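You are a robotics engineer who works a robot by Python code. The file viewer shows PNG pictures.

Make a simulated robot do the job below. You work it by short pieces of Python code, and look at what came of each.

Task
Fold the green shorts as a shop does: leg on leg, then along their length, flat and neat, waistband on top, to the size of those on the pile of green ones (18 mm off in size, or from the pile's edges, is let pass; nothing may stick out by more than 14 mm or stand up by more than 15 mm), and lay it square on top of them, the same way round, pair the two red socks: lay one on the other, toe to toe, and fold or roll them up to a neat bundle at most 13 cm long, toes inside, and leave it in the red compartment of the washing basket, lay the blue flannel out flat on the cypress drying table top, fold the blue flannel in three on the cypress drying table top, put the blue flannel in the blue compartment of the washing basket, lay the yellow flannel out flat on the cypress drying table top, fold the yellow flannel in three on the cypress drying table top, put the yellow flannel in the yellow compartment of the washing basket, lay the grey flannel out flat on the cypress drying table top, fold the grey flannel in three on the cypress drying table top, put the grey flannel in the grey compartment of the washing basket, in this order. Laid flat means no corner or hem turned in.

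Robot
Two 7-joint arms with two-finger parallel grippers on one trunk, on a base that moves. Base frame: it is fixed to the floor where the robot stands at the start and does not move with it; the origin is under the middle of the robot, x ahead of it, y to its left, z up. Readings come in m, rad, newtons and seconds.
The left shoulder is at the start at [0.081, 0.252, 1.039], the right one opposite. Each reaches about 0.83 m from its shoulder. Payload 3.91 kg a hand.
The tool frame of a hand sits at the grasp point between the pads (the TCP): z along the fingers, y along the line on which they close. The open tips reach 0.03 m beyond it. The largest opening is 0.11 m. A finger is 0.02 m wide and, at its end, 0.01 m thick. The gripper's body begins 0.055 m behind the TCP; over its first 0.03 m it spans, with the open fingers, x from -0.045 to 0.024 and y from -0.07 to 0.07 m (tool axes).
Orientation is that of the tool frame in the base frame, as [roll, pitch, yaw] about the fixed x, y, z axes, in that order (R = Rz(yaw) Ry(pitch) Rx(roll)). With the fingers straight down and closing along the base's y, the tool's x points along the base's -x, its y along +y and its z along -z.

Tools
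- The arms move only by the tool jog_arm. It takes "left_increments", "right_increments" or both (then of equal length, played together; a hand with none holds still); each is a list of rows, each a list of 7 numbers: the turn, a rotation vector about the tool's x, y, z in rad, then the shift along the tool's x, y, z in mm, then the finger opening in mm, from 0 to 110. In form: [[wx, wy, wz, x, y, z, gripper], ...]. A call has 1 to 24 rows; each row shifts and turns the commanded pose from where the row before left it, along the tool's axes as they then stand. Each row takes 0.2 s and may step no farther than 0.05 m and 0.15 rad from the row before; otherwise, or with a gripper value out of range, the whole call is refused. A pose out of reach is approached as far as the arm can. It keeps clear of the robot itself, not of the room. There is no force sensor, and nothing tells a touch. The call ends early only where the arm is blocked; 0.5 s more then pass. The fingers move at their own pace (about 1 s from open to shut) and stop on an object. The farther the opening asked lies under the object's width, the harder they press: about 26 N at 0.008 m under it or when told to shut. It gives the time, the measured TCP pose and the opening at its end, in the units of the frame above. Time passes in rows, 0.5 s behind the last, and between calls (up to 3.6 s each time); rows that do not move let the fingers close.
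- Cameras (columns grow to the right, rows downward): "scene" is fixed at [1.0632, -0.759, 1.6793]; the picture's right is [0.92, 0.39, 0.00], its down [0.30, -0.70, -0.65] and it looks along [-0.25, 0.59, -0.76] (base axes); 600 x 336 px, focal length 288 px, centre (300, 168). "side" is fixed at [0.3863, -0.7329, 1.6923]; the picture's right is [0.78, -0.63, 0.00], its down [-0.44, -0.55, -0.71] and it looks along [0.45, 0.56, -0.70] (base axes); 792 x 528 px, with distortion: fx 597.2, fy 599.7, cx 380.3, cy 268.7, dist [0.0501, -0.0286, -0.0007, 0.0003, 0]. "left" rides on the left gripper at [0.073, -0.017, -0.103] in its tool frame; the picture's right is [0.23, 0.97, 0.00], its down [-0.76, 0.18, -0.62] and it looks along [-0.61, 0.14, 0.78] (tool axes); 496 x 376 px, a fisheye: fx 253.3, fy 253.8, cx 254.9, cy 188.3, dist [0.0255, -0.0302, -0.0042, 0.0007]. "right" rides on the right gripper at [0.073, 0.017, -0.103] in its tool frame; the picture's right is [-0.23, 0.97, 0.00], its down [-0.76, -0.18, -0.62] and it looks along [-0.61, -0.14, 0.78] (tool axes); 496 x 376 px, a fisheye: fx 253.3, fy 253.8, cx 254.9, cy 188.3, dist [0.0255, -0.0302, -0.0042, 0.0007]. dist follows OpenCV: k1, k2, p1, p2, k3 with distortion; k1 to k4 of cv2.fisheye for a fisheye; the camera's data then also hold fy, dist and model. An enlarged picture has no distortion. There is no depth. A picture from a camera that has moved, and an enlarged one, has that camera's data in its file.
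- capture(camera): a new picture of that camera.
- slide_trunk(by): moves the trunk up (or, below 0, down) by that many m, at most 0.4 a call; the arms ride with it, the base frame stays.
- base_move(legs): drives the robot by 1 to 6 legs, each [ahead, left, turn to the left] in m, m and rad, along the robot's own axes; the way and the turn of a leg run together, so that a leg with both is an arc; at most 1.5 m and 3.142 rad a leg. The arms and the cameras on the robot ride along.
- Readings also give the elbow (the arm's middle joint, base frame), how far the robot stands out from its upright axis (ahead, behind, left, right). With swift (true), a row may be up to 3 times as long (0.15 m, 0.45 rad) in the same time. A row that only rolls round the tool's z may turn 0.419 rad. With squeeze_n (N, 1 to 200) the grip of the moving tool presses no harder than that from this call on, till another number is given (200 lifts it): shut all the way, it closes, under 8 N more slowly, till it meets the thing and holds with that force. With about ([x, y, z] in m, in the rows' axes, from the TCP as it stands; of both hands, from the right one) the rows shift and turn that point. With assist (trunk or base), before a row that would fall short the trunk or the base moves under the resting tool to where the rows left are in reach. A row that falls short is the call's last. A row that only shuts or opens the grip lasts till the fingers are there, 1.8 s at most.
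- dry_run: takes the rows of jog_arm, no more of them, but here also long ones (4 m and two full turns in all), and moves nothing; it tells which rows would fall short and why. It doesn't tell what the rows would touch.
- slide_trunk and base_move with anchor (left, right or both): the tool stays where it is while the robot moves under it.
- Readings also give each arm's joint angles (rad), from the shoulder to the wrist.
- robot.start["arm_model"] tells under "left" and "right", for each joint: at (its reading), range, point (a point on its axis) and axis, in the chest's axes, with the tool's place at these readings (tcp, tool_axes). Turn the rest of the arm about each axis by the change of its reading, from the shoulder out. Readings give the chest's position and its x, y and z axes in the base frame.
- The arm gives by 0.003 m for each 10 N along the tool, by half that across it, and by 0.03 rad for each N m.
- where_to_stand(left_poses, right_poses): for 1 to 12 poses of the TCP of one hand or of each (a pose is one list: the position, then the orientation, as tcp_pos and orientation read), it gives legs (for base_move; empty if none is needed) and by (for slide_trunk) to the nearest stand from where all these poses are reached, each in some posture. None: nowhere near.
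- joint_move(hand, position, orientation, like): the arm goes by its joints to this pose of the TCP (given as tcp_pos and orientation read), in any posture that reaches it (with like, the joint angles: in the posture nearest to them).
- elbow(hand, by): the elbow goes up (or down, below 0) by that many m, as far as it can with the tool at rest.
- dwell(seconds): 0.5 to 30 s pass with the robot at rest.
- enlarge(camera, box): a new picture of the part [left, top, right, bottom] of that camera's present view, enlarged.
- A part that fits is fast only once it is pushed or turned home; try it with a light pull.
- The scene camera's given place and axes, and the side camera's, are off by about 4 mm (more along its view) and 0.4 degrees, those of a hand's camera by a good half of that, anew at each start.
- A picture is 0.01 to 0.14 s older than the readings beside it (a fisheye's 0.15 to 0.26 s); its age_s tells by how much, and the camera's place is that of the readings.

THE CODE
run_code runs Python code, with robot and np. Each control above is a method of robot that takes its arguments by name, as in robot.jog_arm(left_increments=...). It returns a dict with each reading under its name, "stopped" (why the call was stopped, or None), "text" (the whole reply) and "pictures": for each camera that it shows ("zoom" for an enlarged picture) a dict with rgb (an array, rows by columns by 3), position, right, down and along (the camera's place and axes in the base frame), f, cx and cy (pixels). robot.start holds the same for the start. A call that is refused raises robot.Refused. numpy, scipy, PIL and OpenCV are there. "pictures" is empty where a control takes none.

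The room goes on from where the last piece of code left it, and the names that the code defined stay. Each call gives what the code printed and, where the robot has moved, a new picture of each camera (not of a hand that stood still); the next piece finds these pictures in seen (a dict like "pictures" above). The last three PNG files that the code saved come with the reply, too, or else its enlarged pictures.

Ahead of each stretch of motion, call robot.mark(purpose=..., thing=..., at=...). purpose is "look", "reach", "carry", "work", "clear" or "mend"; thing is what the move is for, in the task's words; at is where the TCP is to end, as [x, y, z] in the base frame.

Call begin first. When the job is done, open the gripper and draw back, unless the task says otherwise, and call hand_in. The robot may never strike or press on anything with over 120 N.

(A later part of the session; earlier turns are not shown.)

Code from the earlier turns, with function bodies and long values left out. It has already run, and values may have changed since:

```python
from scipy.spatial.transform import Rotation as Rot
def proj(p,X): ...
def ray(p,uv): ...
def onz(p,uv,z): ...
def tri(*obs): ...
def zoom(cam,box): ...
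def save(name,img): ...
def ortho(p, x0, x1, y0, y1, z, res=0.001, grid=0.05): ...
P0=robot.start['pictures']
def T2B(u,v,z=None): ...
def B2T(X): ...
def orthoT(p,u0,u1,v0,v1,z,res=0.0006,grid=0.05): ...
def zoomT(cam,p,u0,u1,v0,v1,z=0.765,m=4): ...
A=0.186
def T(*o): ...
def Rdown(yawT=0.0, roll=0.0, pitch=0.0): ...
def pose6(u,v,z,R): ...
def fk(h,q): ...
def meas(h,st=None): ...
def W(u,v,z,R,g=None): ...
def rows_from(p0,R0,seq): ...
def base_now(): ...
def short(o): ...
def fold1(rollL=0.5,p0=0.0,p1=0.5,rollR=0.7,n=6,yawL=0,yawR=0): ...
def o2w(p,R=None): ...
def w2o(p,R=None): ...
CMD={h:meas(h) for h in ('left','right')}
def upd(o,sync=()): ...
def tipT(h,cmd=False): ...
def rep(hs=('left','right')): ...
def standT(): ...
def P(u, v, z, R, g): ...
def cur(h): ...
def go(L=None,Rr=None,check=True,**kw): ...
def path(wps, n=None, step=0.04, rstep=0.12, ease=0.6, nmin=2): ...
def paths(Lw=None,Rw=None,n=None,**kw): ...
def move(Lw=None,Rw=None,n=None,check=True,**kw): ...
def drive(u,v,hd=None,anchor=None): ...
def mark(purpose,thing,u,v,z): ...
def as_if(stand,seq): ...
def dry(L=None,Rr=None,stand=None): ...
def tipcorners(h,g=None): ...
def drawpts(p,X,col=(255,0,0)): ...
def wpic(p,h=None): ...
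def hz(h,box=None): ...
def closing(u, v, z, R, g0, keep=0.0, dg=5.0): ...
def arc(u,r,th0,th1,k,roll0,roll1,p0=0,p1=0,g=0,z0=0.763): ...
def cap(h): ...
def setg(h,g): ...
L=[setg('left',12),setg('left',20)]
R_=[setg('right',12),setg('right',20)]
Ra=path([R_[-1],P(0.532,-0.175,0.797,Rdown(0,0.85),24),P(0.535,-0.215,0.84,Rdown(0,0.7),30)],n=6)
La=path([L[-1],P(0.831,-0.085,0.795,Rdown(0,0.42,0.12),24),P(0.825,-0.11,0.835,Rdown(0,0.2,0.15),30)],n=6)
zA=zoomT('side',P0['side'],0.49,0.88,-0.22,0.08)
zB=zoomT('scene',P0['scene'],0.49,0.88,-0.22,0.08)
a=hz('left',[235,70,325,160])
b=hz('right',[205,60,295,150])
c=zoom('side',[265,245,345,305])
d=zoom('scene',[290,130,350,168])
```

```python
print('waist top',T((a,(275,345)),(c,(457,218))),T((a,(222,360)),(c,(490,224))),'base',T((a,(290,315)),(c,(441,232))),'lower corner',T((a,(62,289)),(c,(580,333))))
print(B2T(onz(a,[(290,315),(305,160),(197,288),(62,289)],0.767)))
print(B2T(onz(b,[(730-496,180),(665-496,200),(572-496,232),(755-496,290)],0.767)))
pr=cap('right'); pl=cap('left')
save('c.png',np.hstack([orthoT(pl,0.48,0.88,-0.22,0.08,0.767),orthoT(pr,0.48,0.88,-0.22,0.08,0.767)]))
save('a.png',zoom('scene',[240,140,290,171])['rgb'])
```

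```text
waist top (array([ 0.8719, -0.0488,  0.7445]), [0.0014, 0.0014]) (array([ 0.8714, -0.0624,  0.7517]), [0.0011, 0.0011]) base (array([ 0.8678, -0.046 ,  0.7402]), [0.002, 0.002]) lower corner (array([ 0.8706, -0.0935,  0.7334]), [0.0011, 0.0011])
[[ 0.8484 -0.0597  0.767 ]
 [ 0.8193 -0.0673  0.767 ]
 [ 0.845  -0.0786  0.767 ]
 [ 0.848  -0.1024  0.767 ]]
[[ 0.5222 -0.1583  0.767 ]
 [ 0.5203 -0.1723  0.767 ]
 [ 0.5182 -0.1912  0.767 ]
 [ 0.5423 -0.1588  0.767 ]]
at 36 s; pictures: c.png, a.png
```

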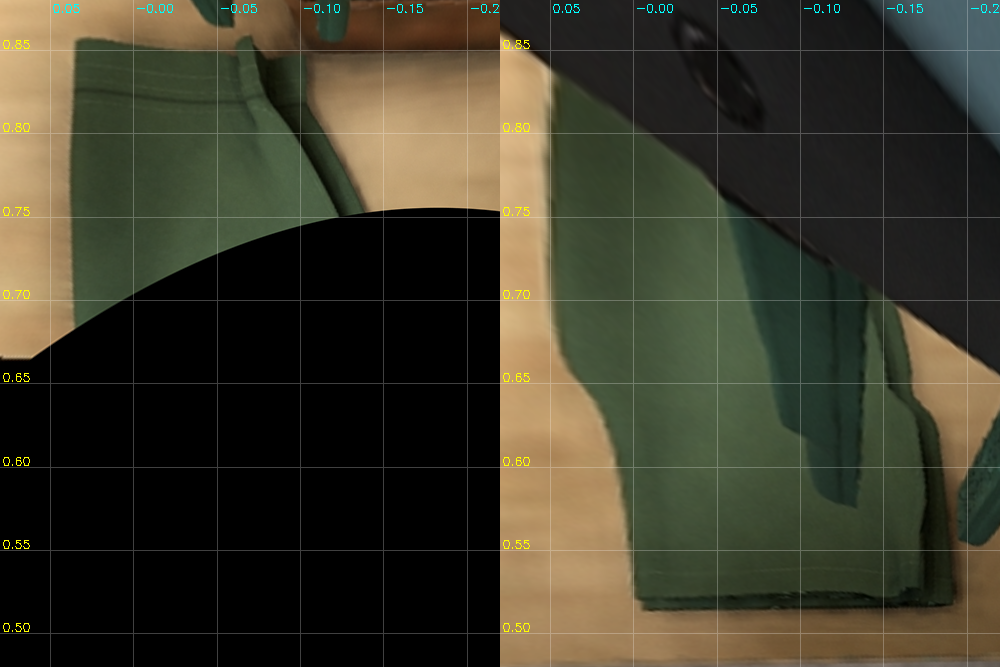

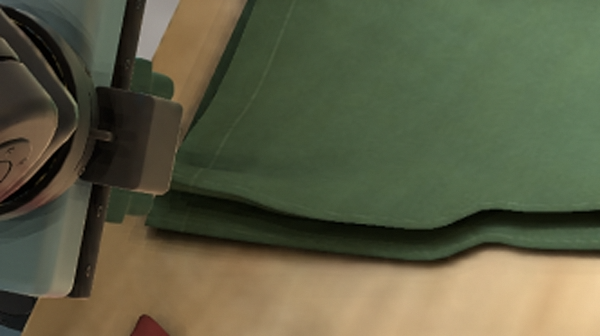

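```python
mark('work','green shorts',0.836,-0.068,0.794)
Lw=[P(0.833,-0.055,0.82,Rdown(0,0.05,0.03),8),P(0.836,-0.042,0.785,Rdown(),4),P(0.836,-0.042,0.7635,Rdown(),4)]
Rw=[P(0.533,-0.155,0.82,Rdown(0,0.15),8),P(0.532,-0.138,0.785,Rdown(),4),P(0.532,-0.138,0.7635,Rdown(),4)]
o=move(Lw,Rw,n=10,ease=1.0); rep()
def opening(u,v,z,R,g0,g1,keep,dg=7.0):
    out=[]
    for g in np.linspace(g0,g1,int(np.ceil((g1-g0)/dg))+1)[1:]:
        p,R_,g_=P(u,v,z,R,g); out.append((p-keep*R[:,1]*(g-g0)/2000,R_,g_))
    return out
a=hz('left'); b=hz('right'); save('a.png',np.hstack([a['rgb'],b['rgb']]))
```

```text
left tip [ 0.836  -0.0432  0.7661] err mm [ 0.2 -1.1  2.6] rot [-0.003 -0.002  0.001] grip 0.0039 q [2.164, 0.284, -1.763, 1.094, -1.477, 1.401, -2.133]
right tip [ 0.5329 -0.1378  0.7657] err mm [0.8 0.4 2.2] rot [-0.001 -0.001 -0.001] grip 0.0031 q [2.082, 0.36, -1.672, 2.14, -1.7, 1.501, -1.56]
t 38.0 base [ 0.1851 -0.0273 -0.21  ] chest [0.2504, 0.0067, 1.0491] None
at 38 s; pictures: scene, right, left, side, a.png
```

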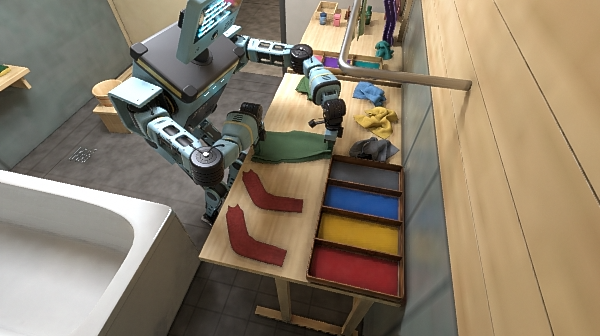

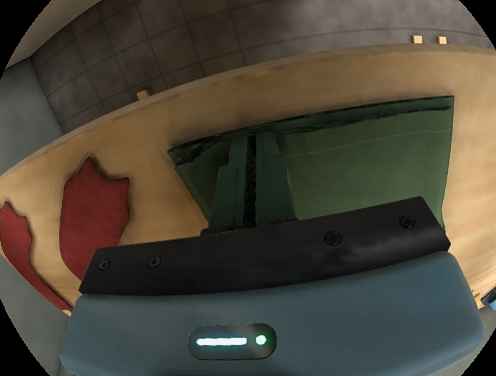

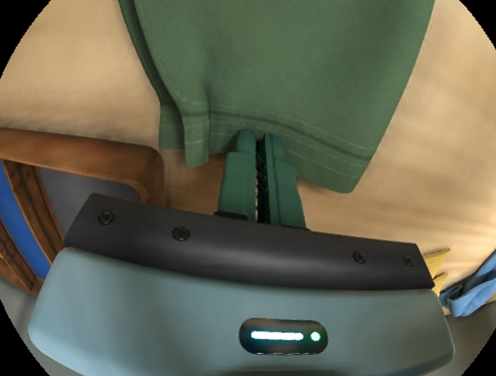

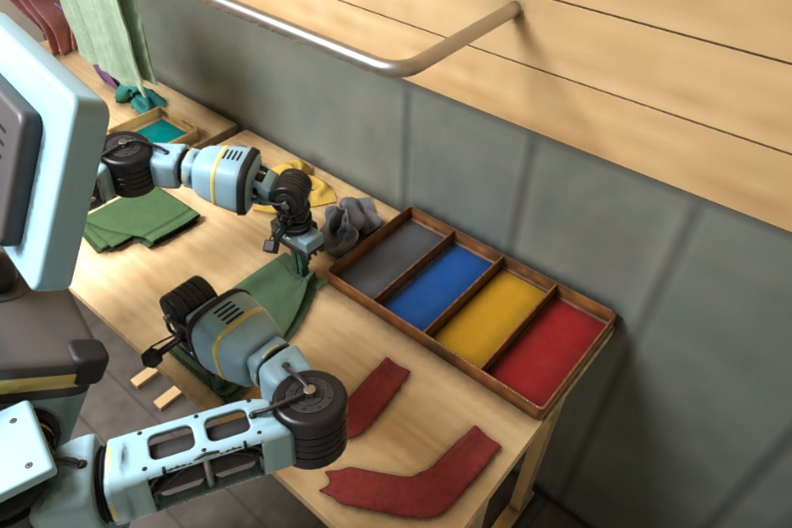

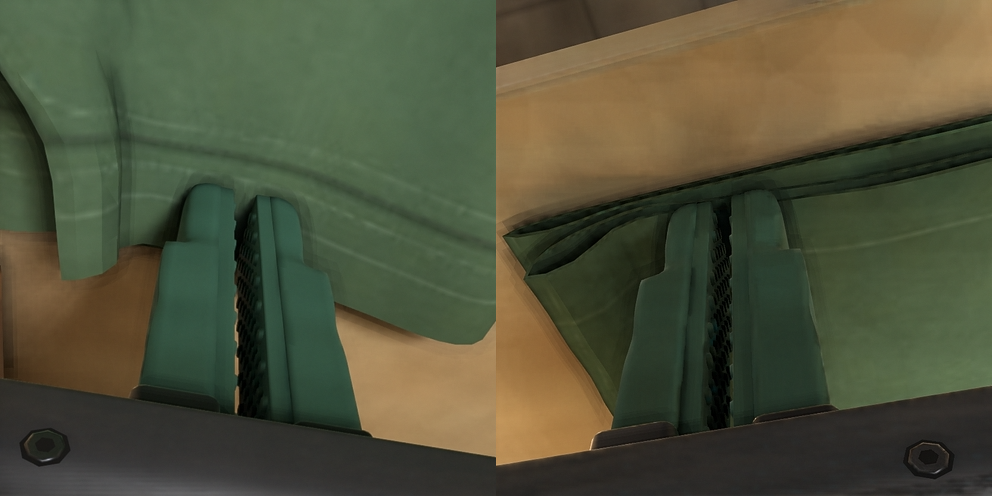

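```python
o=go(opening(0.836,-0.042,0.765,Rdown(),4,52,1,dg=6)); rep(('left',))
a=hz('left',[120,70,330,230]); save('a.png',a['rgb'])
```

```text
left tip [ 0.8357 -0.0653  0.7665] err mm [-0.3  0.7  1.5] rot [-0.002  0.004 -0.004] grip 0.0511 q [2.157, 0.211, -1.754, 1.012, -1.47, 1.414, -2.143]
t 39.9 base [ 0.1851 -0.0273 -0.21  ] chest [0.2505, 0.0067, 1.049] None
at 40 s; pictures: scene, left, side, a.png
```

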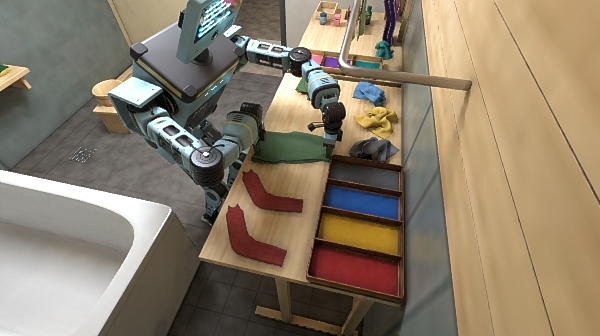

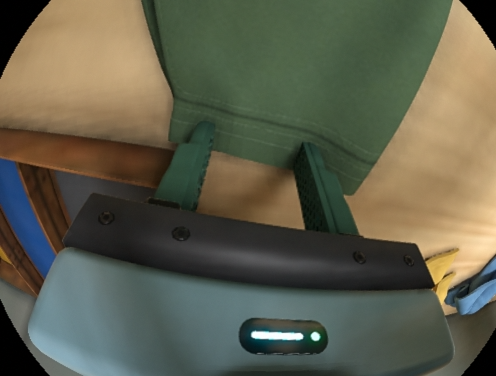

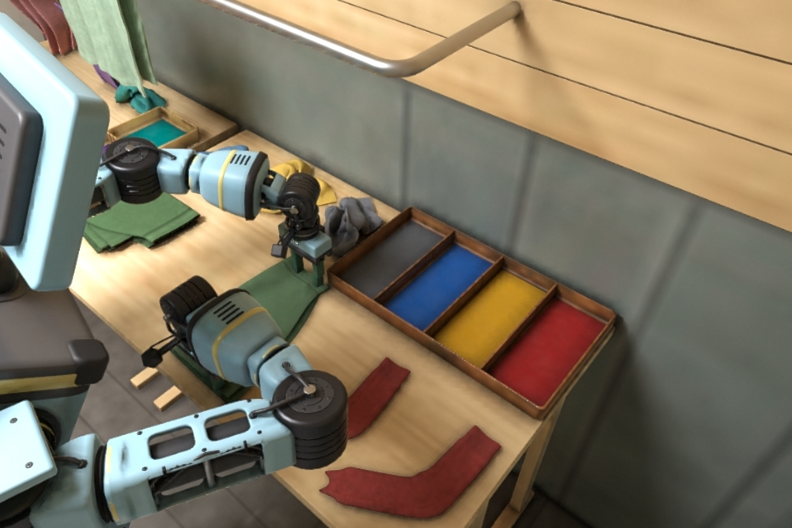

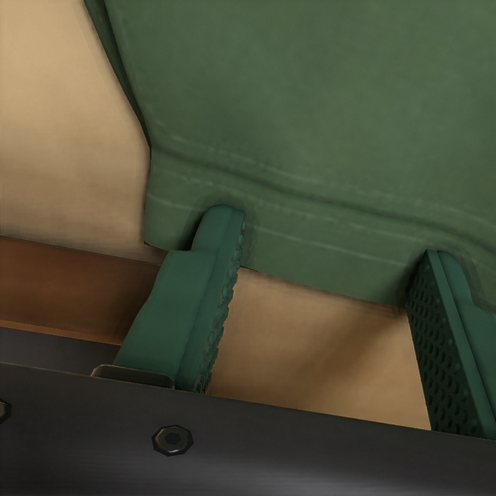

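```python
H=np.pi/2
def chain(h,pts):
    return pts
def midseq(yl,yr,lean=0.08):
    L=[P(0.83,-0.06,0.83,Rdown(),50),P(0.74,-0.01,0.85,Rdown(yl/2),50),P(0.661,0.012,0.83,Rdown(yl,-lean),50),P(0.661,0.012,0.765,Rdown(yl,-lean),50),P(0.661,0.012,0.97,Rdown(yl,-lean),10)]
    R_=[P(0.532,-0.138,0.82,Rdown(),50),P(0.58,-0.16,0.85,Rdown(yr/2),50),P(0.661,-0.143,0.83,Rdown(yr,lean),50),P(0.661,-0.143,0.765,Rdown(yr,lean),50),P(0.661,-0.143,0.97,Rdown(yr,lean),10)]
    return L,R_
for yl in(-H,H):
    for yr in(-H,H):
        o=dry(*midseq(yl,yr)); print(round(yl,1),round(yr,1),{k[:5]:v[:160] for k,v in o.items() if 'fall short' in k})
```

```text
-1.6 -1.6 {'left ': 'row 3, 4, 5 (row 3: joint 7 at its end (1 is at the shoulder); short by 0.022 m and 0.209 rad; another posture of the arm reaches the last pose; with assist the'}
-1.6 1.6 {'left ': 'row 3, 4, 5 (row 3: joint 7 at its end (1 is at the shoulder); short by 0.022 m and 0.209 rad; another posture of the arm reaches the last pose; with assist the', 'right': 'row 3, 4, 5 (row 3: joint 7 at its end (1 is at the shoulder); short by 0.044 m and 0.401 rad; another posture of the arm reaches the last pose; with assist the'}
1.6 -1.6 {}
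1.6 1.6 {'right': 'row 3, 4, 5 (row 3: joint 7 at its end (1 is at the shoulder); short by 0.044 m and 0.401 rad; another posture of the arm reaches the last pose; with assist the'}
at 40 s; pictures: scene, side
```

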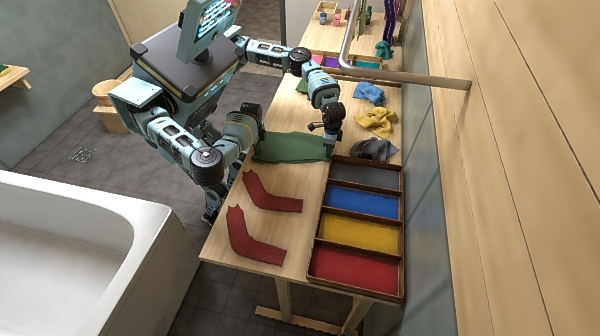

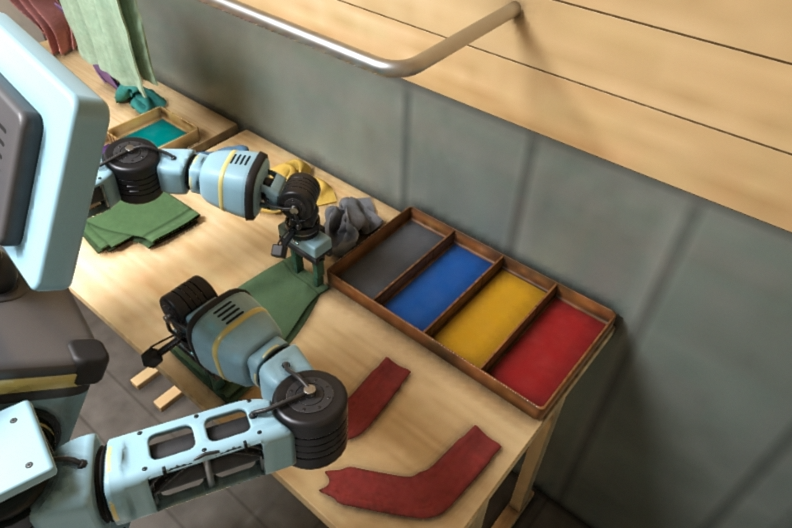

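```python
g1=zoom('side',[240,190,375,300]); g2=zoom('scene',[295,95,365,160])
p,R=o2w(*meas('left'))
pts=np.array([p+R@np.array(x) for x in [(0.073,-0.017,-0.103),(0.1,-0.017,-0.12),(0.11,-0.017,-0.12),(0.01,0.03,0.03),(0.01,-0.03,0.03),(0.024,-0.07,-0.055),(-0.045,-0.07,-0.055)]])
save('a.png',drawpts(g1,pts)); save('b.png',drawpts(g2,pts))
print(proj(g1,pts),proj(g2,pts))
```

```text
[[251.444  291.7798]
 [195.7336 294.9496]
 [176.6173 307.8391]
 [319.1537 389.5628]
 [410.6487 450.822 ]
 [437.3737 372.3411]
 [550.8401 288.5734]] [[208.1513 171.3006]
 [174.653  149.4037]
 [162.0035 147.4604]
 [284.9544 262.9892]
 [273.2942 312.8767]
 [254.5335 272.2617]
 [342.9219 286.7758]]
at 40 s; pictures: a.png, b.png
```

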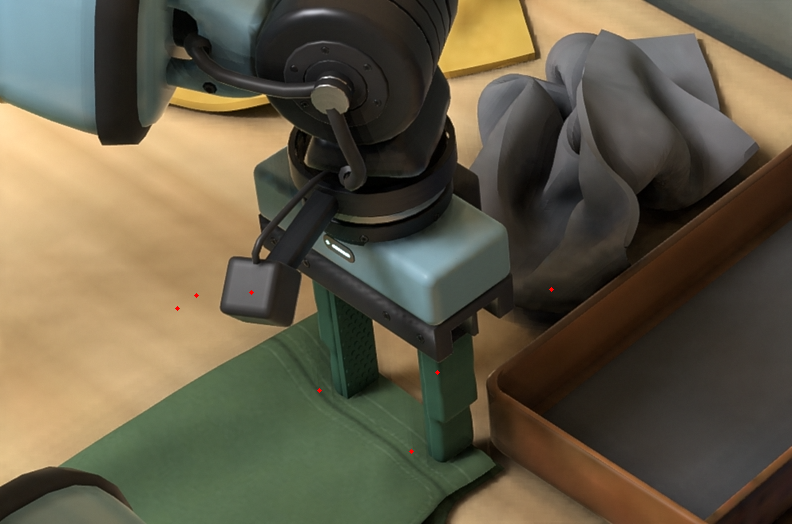

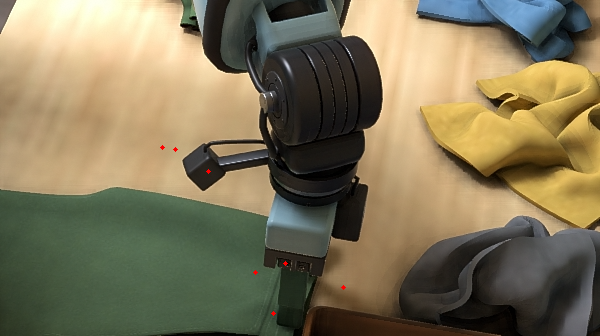

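```python
def bad(o,n=170): return {k[:5]:v[:n] for k,v in o.items() if 'fall short' in k}
ln=0.1
L=[P(0.83,-0.06,0.83,Rdown(),50),P(0.78,-0.02,0.85,Rdown(H),50),P(0.72,0.02,0.85,Rdown(2*H),50),P(0.661,0.0,0.83,Rdown(3*H,-ln),50),P(0.661,0.0,0.765,Rdown(3*H,-ln),50),P(0.661,0.0,0.97,Rdown(3*H,-ln),10)]
R_=[P(0.532,-0.138,0.82,Rdown(),50),P(0.55,-0.16,0.85,Rdown(-0.4),50),P(0.58,-0.18,0.85,Rdown(-0.9),50),P(0.661,-0.14,0.83,Rdown(-H,ln),50),P(0.661,-0.14,0.765,Rdown(-H,ln),50),P(0.661,-0.14,0.97,Rdown(-H,ln),10)]
print(bad(dry(L,R_)))
def laypose(v,z,roll,ln=0.15):
    return P(0.779,v,z,Rdown(2*H,roll,-ln),10),P(0.639,v,z,Rdown(-2*H,roll,ln),10)
def dry2(L0,R0,L1,R1,stand):
    # first part from the present stand, second as if from 'stand'
    kw={}
    for h,a,b in(('left',L0,L1),('right',R0,R1)):
        s=[w2o(p,R)+(g,) for p,R,g in a]+as_if(stand,b)
        kw[h+'_increments']=rows_from(*CMD[h],s)
    return robot.dry_run(**kw)
lp=[laypose(0.24,0.98,-0.2),laypose(0.35,0.9,-0.4),laypose(0.45,0.805,-0.6)]
for st in [(0.22,0.5,-0.35),(0.22,0.55,-0.5),(0.25,0.55,-0.5),(0.25,0.6,-0.6),(0.22,0.6,-0.4),(0.25,0.5,-0.25),(0.25,0.65,-0.7)]:
    print(st,bad(dry2(L,R_,[x[0] for x in lp],[x[1] for x in lp],st),90))
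```

```text
{}
(0.22, 0.5, -0.35) {'right': "row 9 (row 9: the arm would meet the robot's body; short by 0.058 m and 0.087 rad; no clea"}
(0.22, 0.55, -0.5) {'right': "row 9 (row 9: the arm would meet the robot's body; short by 0.083 m and 0.122 rad; no clea"}
(0.25, 0.55, -0.5) {'right': "row 9 (row 9: the arm would meet the robot's body; short by 0.06 m and 0.087 rad; no clear"}
(0.25, 0.6, -0.6) {'right': "row 9 (row 9: the arm would meet the robot's body; short by 0.06 m and 0.087 rad; the last"}
(0.22, 0.6, -0.4) {'left ': "row 7, 8 (row 7: the arm would meet the robot's body; short by 0.059 m and 0.262 rad; anot"}
(0.25, 0.5, -0.25) {'left ': "row 7 (row 7: the arm would meet the robot's body; short by 0.016 m and 0.087 rad; another", 'right': "row 9 (row 9: the arm would meet the robot's body; short by 0.021 m and 0.035 rad; the las"}
(0.25, 0.65, -0.7) {'right': "row 9 (row 9: the arm would meet the robot's body; short by 0.025 m and 0.035 rad; the las"}
at 40 s; pictures: scene, side
```

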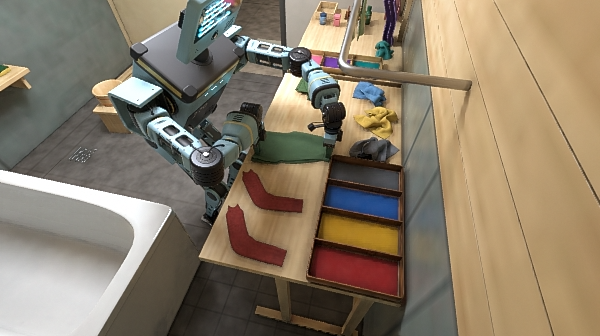

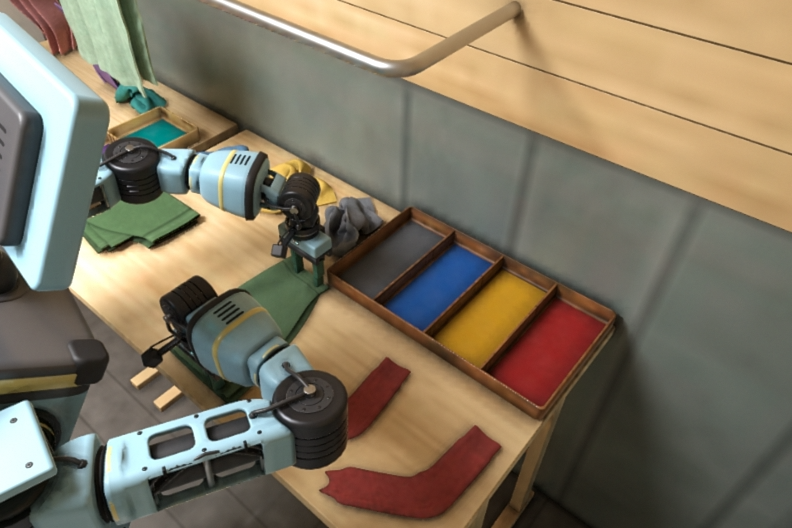

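```python
lp=[laypose(0.245,0.98,-0.35,0.1),laypose(0.35,0.9,-0.45,0.1),laypose(0.45,0.805,-0.55,0.1),laypose(0.47,0.84,-0.45,0.1)]
for st in [(0.27,0.68,-0.7),(0.27,0.63,-0.55),(0.27,0.58,-0.4),(0.25,0.6,-0.45),(0.28,0.72,-0.8),(0.25,0.66,-0.6)]:
    print(st,bad(dry2(L,R_,[x[0] for x in lp],[x[1] for x in lp],st),90))
```

```text
(0.27, 0.68, -0.7) {}
(0.27, 0.63, -0.55) {}
(0.27, 0.58, -0.4) {}
(0.25, 0.6, -0.45) {}
(0.28, 0.72, -0.8) {}
(0.25, 0.66, -0.6) {}
at 40 s; pictures: scene, side
```

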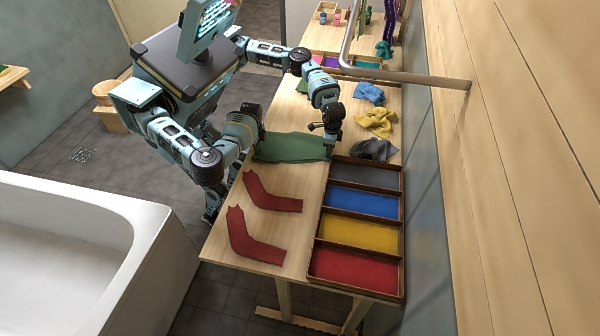

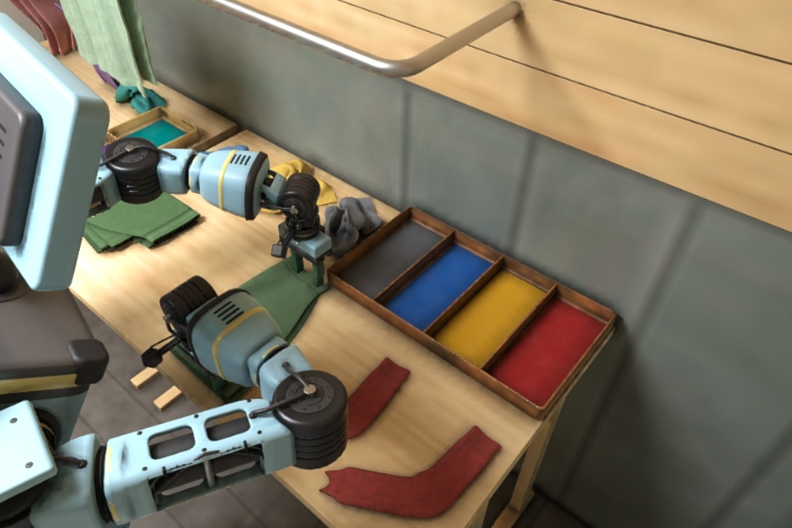

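```python
for uv,y in (((213,160),0.115),((187,185),-0.115)):
    v=ray(P0['scene'],uv)[0]; o_=P0['scene']['position']; print('knee',o_+v*(y-o_[1])/v[1])
mark('reach','green shorts',0.661,0.0,0.84)
def spinpath(p0,p1,yaw0,yaw1,n,g0,g1,zup):
    out=[]
    for i in range(1,n+1):
        t=i/n; s=0.5*t+0.5*(3*t*t-2*t**3); m=max(0,(t-0.1)/0.9); m=3*m*m-2*m**3
        up=min(1,t/0.25); up=up*(2-up)
        u,v=np.array(p0[:2])*(1-m)+np.array(p1[:2])*m; z=p0[2]+(zup-p0[2])*up+(p1[2]-zup)*m
        k=np.clip((i-1)/(n-1),0,1); k=0.7*k+0.3*(3*k*k-2*k**3)
        out.append(P(u,v,z,Rdown(yaw0+(yaw1-yaw0)*k),g0+(g1-g0)*np.clip((t-0.15)/0.5,0,1)))
    return out
L=spinpath(tipT('left',1),(0.661,0.005,0.83),0,3*H,15,52,50,0.84)
R_=spinpath(tipT('right',1),(0.661,-0.175,0.83),0,-H,15,4,50,0.84)
print(np.abs(np.array(rows_from(*CMD['left'],L))).max(0))
try:
    o=go(L,R_); rep()
except robot.Refused as e: print('refused',e)
```

```text
knee [0.1071 0.115  0.3627]
knee [ 0.0958 -0.115   0.3831]
[ 0.      0.      0.3861 20.2239 17.9556 34.6667 52.    ]
refused row 2 steps farther than a row can; nothing moved
at 40 s; pictures: scene, side
```

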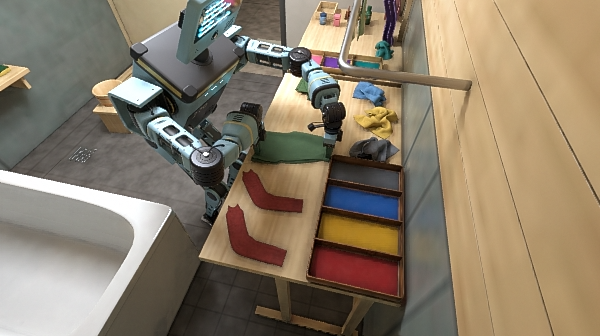

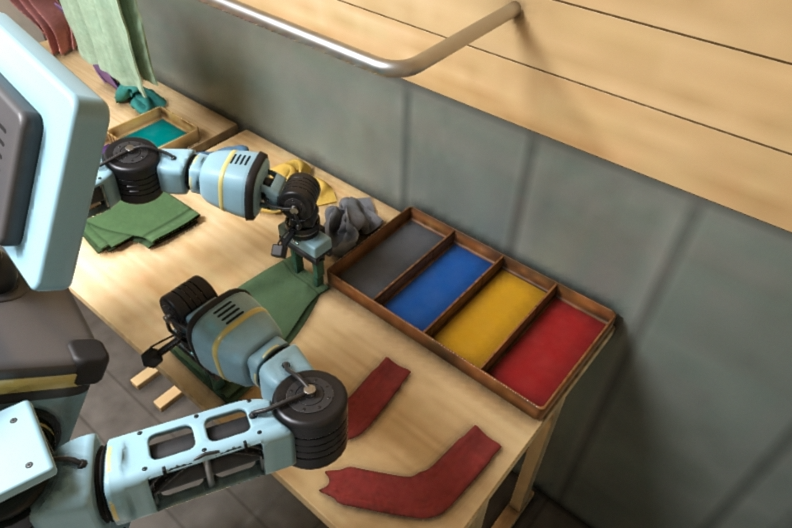

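```python
L=spinpath(tipT('left',1),(0.661,0.005,0.83),0,3*H,20,52,50,0.84)
R_=spinpath(tipT('right',1),(0.661,-0.175,0.83),0,-H,20,4,50,0.84)
o=go(L,R_,swift=True); rep()
pr=cap('right'); pl=cap('left')
save('c.png',np.hstack([orthoT(pl,0.48,0.88,-0.22,0.08,0.768),orthoT(pr,0.48,0.88,-0.22,0.08,0.768)]))
zA=zoomT('side',P0['side'],0.49,0.88,-0.22,0.08); zB=zoomT('scene',P0['scene'],0.49,0.88,-0.22,0.08)
save('b.png',np.hstack([orthoT(zA,0.48,0.88,-0.22,0.08,0.768),orthoT(zB,0.48,0.88,-0.22,0.08,0.768)]))
```

```text
left tip [0.6619 0.0045 0.8302] err mm [ 1.  -0.2  0.2] rot [-0.004  0.001  0.006] grip 0.0497 q [2.801, 0.419, -2.314, 1.991, -1.131, 0.981, 2.997]
right tip [ 0.6619 -0.1755  0.8304] err mm [ 0.9 -0.4  0.4] rot [ 0.001 -0.002 -0.001] grip 0.0497 q [2.194, 0.358, -1.583, 1.717, -1.539, 1.562, -0.421]
t 44.5 base [ 0.1851 -0.0274 -0.21  ] chest [0.2507, 0.0065, 1.0495] None
at 45 s; pictures: scene, right, left, side, c.png, b.png
```

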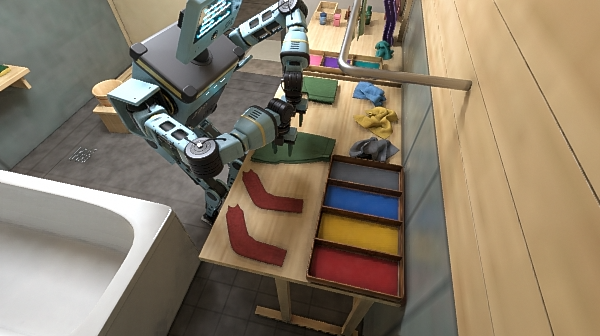

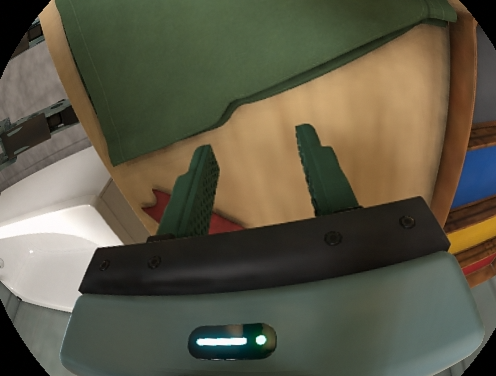

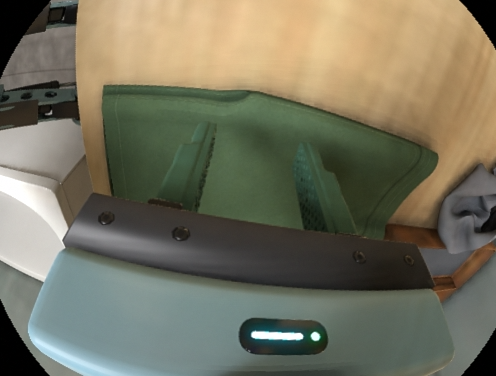

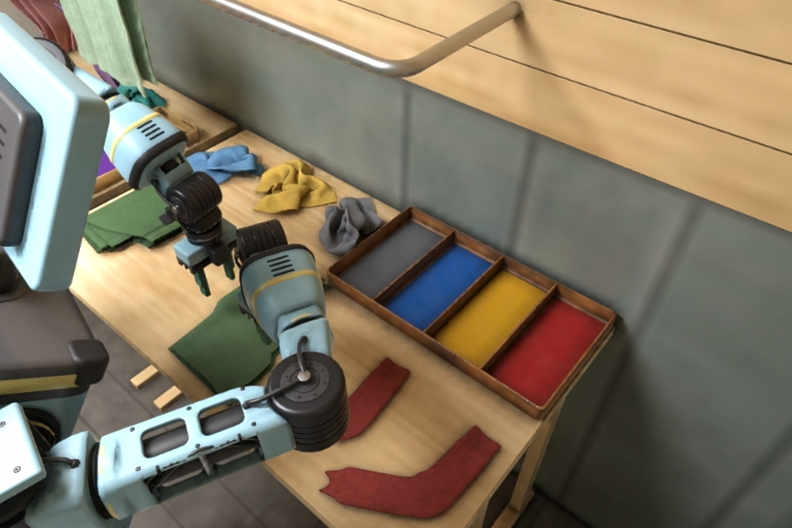

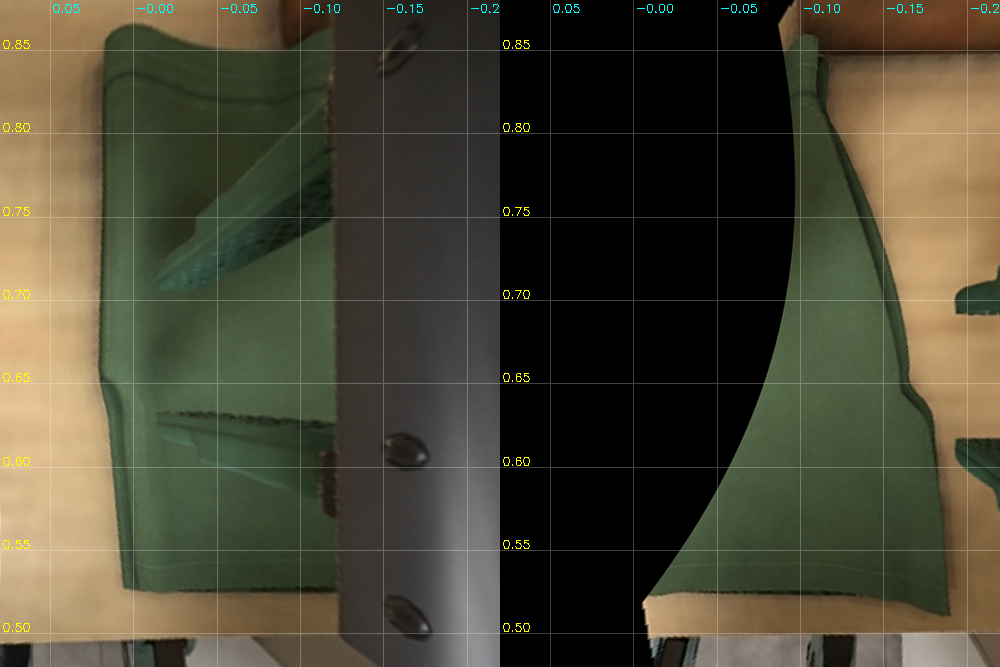

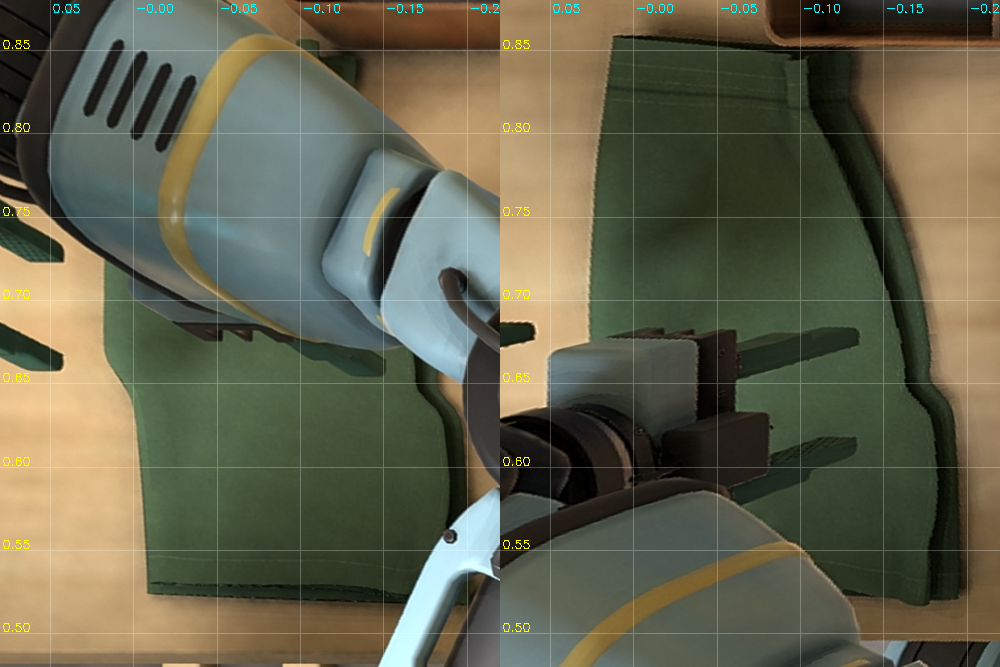

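```python
a=hz('right',[400,0,470,70]); b=hz('left',[370,130,460,220]); save('a.png',np.hstack([a['rgb'],b['rgb']]))
d=zoom('scene',[305,130,355,168]); save('b.png',d['rgb'])
a2=hz('right',[160,50,300,190]); b2=hz('left',[180,50,320,190])
save('c.png',np.hstack([orthoT(b2,0.58,0.74,-0.06,0.06,0.769,res=0.0003,grid=0.01),orthoT(a2,0.58,0.74,-0.22,-0.10,0.768,res=0.0003,grid=0.01)]))
```

```text
at 45 s; pictures: a.png, b.png, c.png
```

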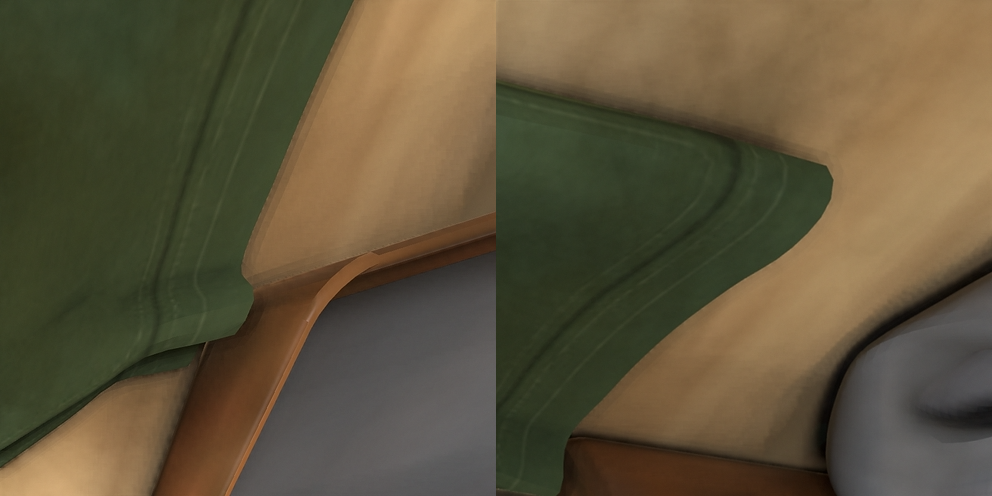

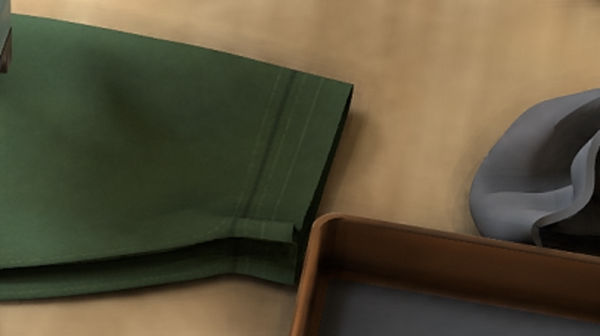

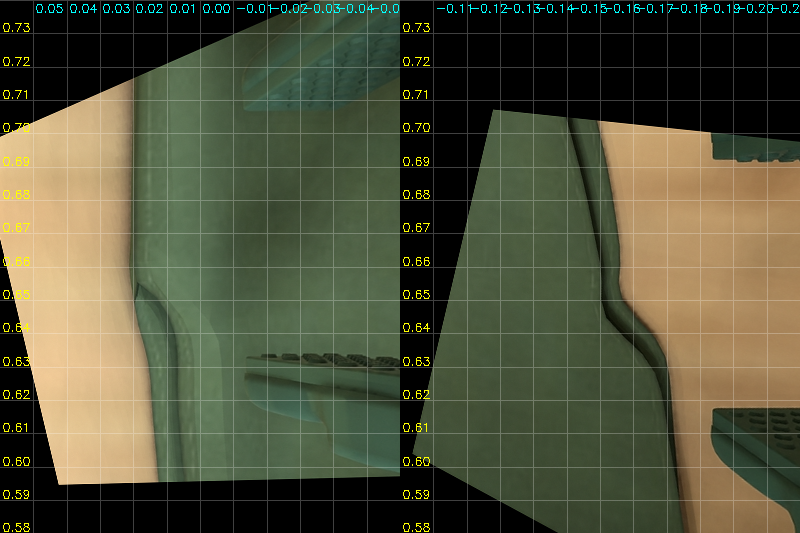

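```python
mark('reach','green shorts',0.666,-0.003,0.794)
dy=-0.045; RL=Rdown(3*H+dy,-0.1); RR=Rdown(-H+dy,0.1)
gL=(0.666,-0.003); gR=(0.660,-0.140)
L,R_=paths([P(*gL,0.79,RL,50),P(*gL,0.763,RL,50)],[P(gR[0],gR[1]-0.003,0.79,RR,50),P(*gR,0.763,RR,50)],n=7,ease=1.0)
o=go(L+[L[-1]]+closing(*gL,0.763,RL,50),R_+[R_[-1]]+closing(*gR,0.763,RR,50)); rep()
a=hz('left'); b=hz('right'); save('a.png',np.hstack([a['rgb'],b['rgb']]))
save('b.png',zoom('scene',[245,110,345,172])['rgb'])
```

```text
left tip [ 0.6664 -0.0054  0.7656] err mm [ 0.8 -2.2  2.5] rot [-0.005 -0.004 -0.004] grip 0.008 q [2.665, 0.422, -2.377, 1.991, -1.295, 0.782, 3.005]
right tip [ 0.6603 -0.1395  0.7664] err mm [0.2 0.5 3.3] rot [0.003 0.002 0.002] grip 0.0078 q [2.063, 0.319, -1.613, 1.684, -1.625, 1.414, -0.37]
t 55.2 base [ 0.1852 -0.0274 -0.21  ] chest [0.2492, 0.0053, 1.0509] None
at 55 s; pictures: scene, right, left, side, a.png, b.png
```

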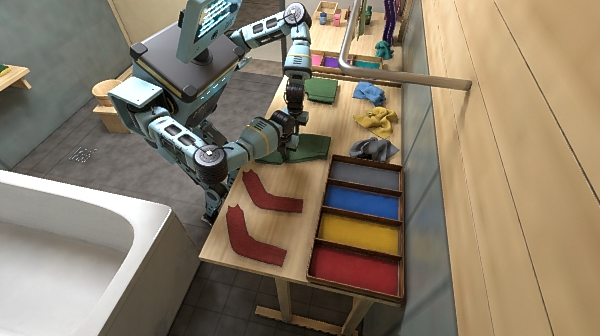

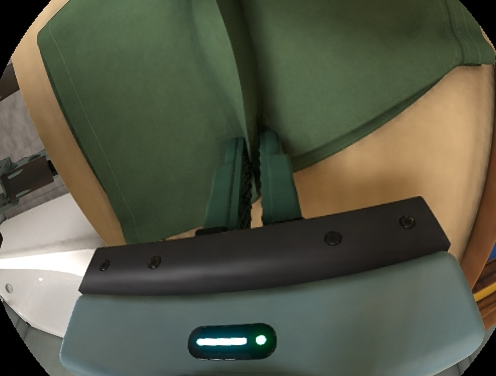

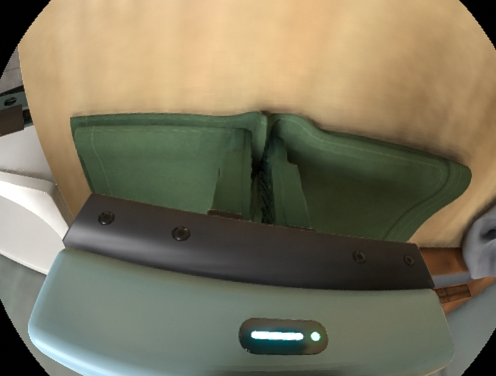

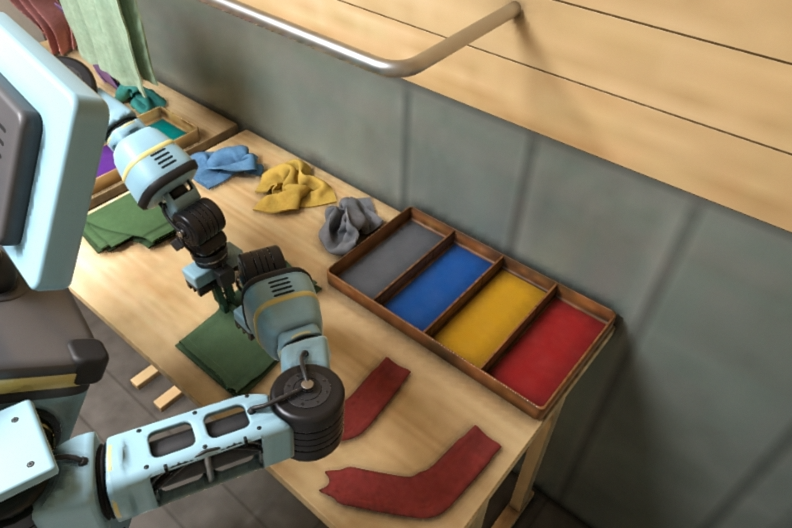

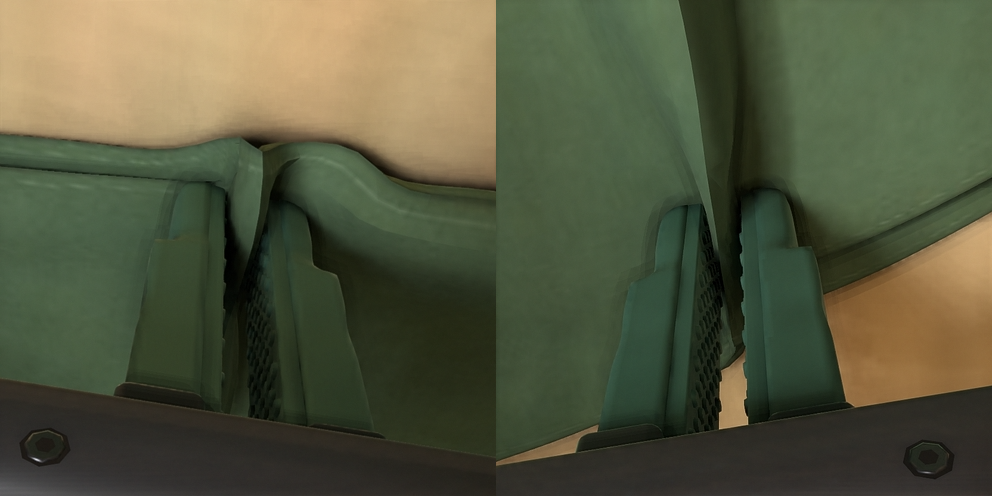

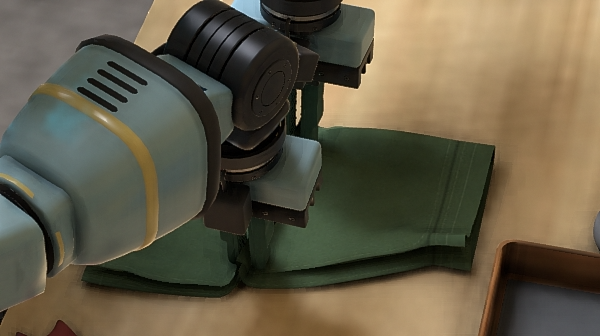

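```python
mark('carry','green shorts',0.78,0.45,0.83)
o=move([P(*gL,0.825,RL,0)],[P(*gR,0.825,RR,0)],n=6); rep()
a=hz('left'); b=hz('right'); save('a.png',np.hstack([a['rgb'],b['rgb']]))
save('b.png',zoom('scene',[245,110,345,172])['rgb'])
```

```text
left tip [ 0.6651 -0.0027  0.8249] err mm [-0.9  0.2 -0.2] rot [-0.005 -0.001 -0.004] grip 0.0078 q [2.663, 0.55, -2.159, 2.007, -1.271, 1.03, 2.991]
right tip [ 0.6613 -0.1384  0.8252] err mm [1.1 1.8 0.1] rot [0.002 0.004 0.002] grip 0.0078 q [2.154, 0.319, -1.546, 1.695, -1.529, 1.501, -0.361]
t 56.9 base [ 0.1851 -0.0274 -0.21  ] chest [0.2511, 0.0078, 1.0494] None
at 57 s; pictures: scene, right, left, side, a.png, b.png
```

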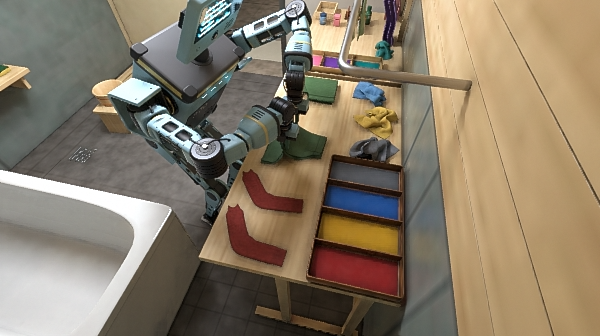

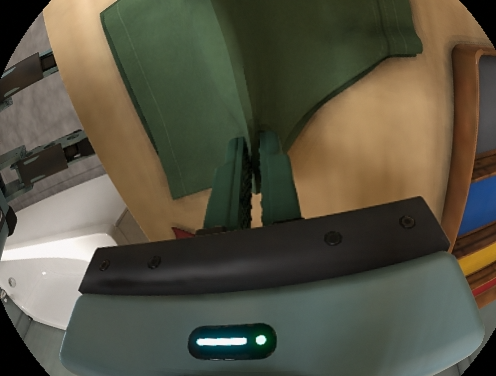

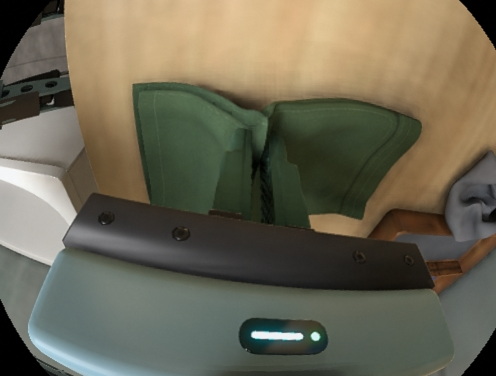

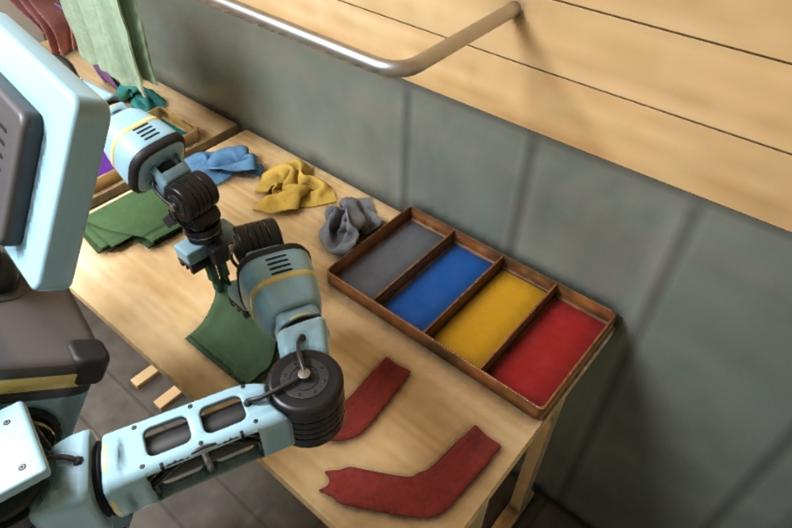

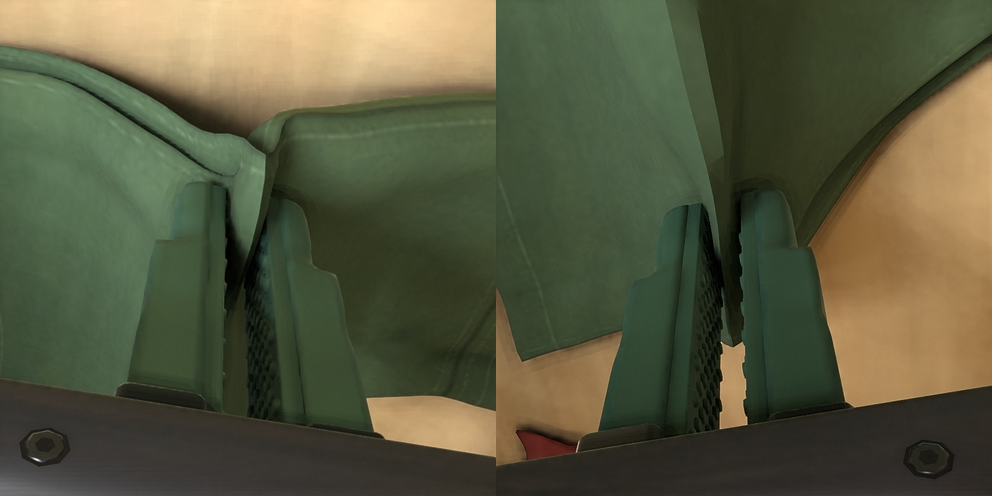

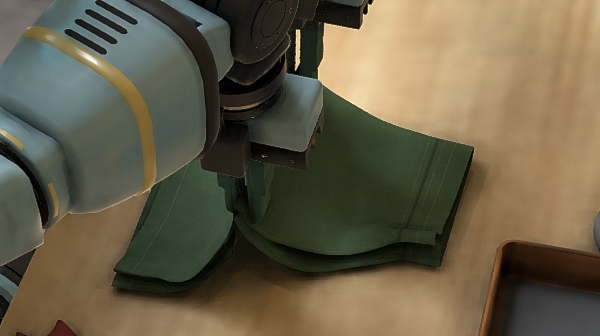

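```python
G0={h:cur(h) for h in('left','right')}
tips0={h:G0[h][0]+0.03*G0[h][1][:,2] for h in G0}
C0=(tips0['left']+tips0['right'])/2; dv=B2T(tips0['left']-tips0['right']); ang0=np.arctan2(dv[1],dv[0]); print(B2T(C0),np.degrees(ang0),np.linalg.norm(dv))
def pair(u,v,z,ang,rho,g=0):
    # ang: direction right grip -> left grip in table axes; rho: lean toward the hem side
    ax=np.array([np.cos(ang0+A),np.sin(ang0+A),0])
    M=Rot.from_euler('z',ang-ang0).as_matrix()@Rot.from_rotvec(-rho*ax).as_matrix()
    c=T2B(u,v,z)
    return [(c+M@(G0[h][0]-C0),M@G0[h][1],float(g)) for h in('left','right')]
S3=(0.25,0.6,-0.45); sn=standT()
def carry_from(stand,u,v):
    d=Rot.from_euler('z',sn[2]-stand[2]).apply([u-stand[0],v-stand[1],0]); return sn[0]+d[0],sn[1]+d[1]
ue,ve=carry_from(S3,0.712,0.245); ae=sn[2]-S3[2]; c=B2T(C0); print(ue,ve,ae)
wp=[pair(c[0],c[1],0.89,ang0,0),pair(c[0]+0.003,c[1]-0.005,0.95,ang0-0.1,0.03)]
for f in (0.25,0.5,0.75,1.0):
    wp.append(pair(c[0]+(ue-c[0])*f,c[1]+(ve-c[1])*f,0.98+0.005*f,ang0+(ae-ang0)*(0.1+0.9*f),0.35*f))
L,R_=paths([w[0] for w in wp],[w[1] for w in wp],n=20)
print(len(L),bad(dry(L,R_)),[round(float(np.linalg.norm(l[0]+0.03*l[1][:,2]-r[0]-0.03*r[1][:,2])),4) for l,r in zip(L,R_)])
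```

```text
[ 0.663  -0.0715  0.825 ] 87.49229827293375 0.13713132391981056
0.7182671501873389 -0.2624140730496989 0.24000000000000002
20 {} [0.1371, 0.1371, 0.1371, 0.1371, 0.137, 0.1373, 0.1372, 0.137, 0.1372, 0.1373, 0.1372, 0.1372, 0.1372, 0.1371, 0.1371, 0.1372, 0.1372, 0.1371, 0.1371, 0.1371]
at 57 s; pictures: scene, side
```

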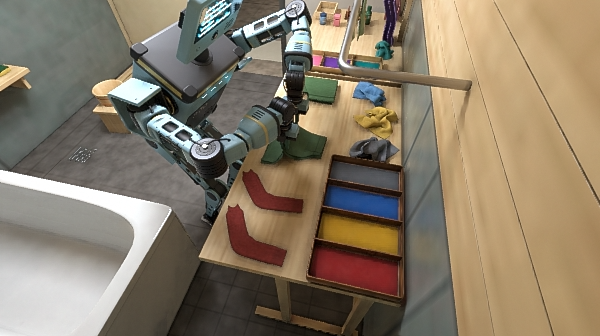

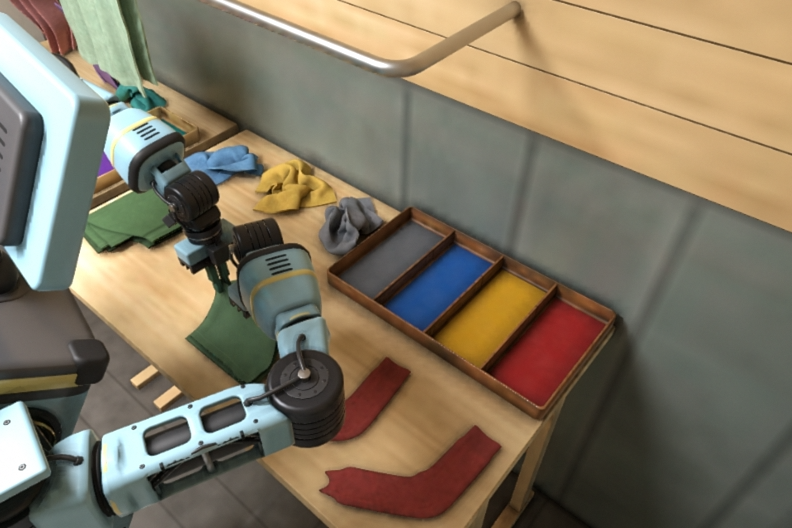

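```python
print('rail',B2T(onz(P0['side'],[(400,68),(210,0)],1.302)),B2T(onz(P0['scene'],[(346,60),(357,0)],1.302)))
print('wrist end',B2T(L[-1][0]-0.19*L[-1][1][:,2]))
o=go(L,R_); rep()
```

```text
rail [[ 0.8681 -0.2926  1.302 ]
 [ 0.8466  0.1025  1.302 ]] [[ 0.8706 -0.2571  1.302 ]
 [ 0.8614  0.1427  1.302 ]]
wrist end [ 0.7881 -0.1671  1.1903]
left tip [ 0.7845 -0.2463  0.9843] err mm [-0.2 -0.2 -0.7] rot [-0.001  0.006  0.005] grip 0.0071 q [2.436, -0.089, -1.59, 0.735, -1.15, 1.435, 1.279]
right tip [ 0.651  -0.2775  0.9843] err mm [-0.9  1.1 -0.7] rot [-0.    -0.001 -0.001] grip 0.0072 q [2.555, 0.496, -1.588, 1.836, -1.489, 1.845, 0.834]
t 61.3 base [ 0.1852 -0.0273 -0.21  ] chest [0.2503, 0.0062, 1.0495] None
at 61 s; pictures: scene, right, left, side
```

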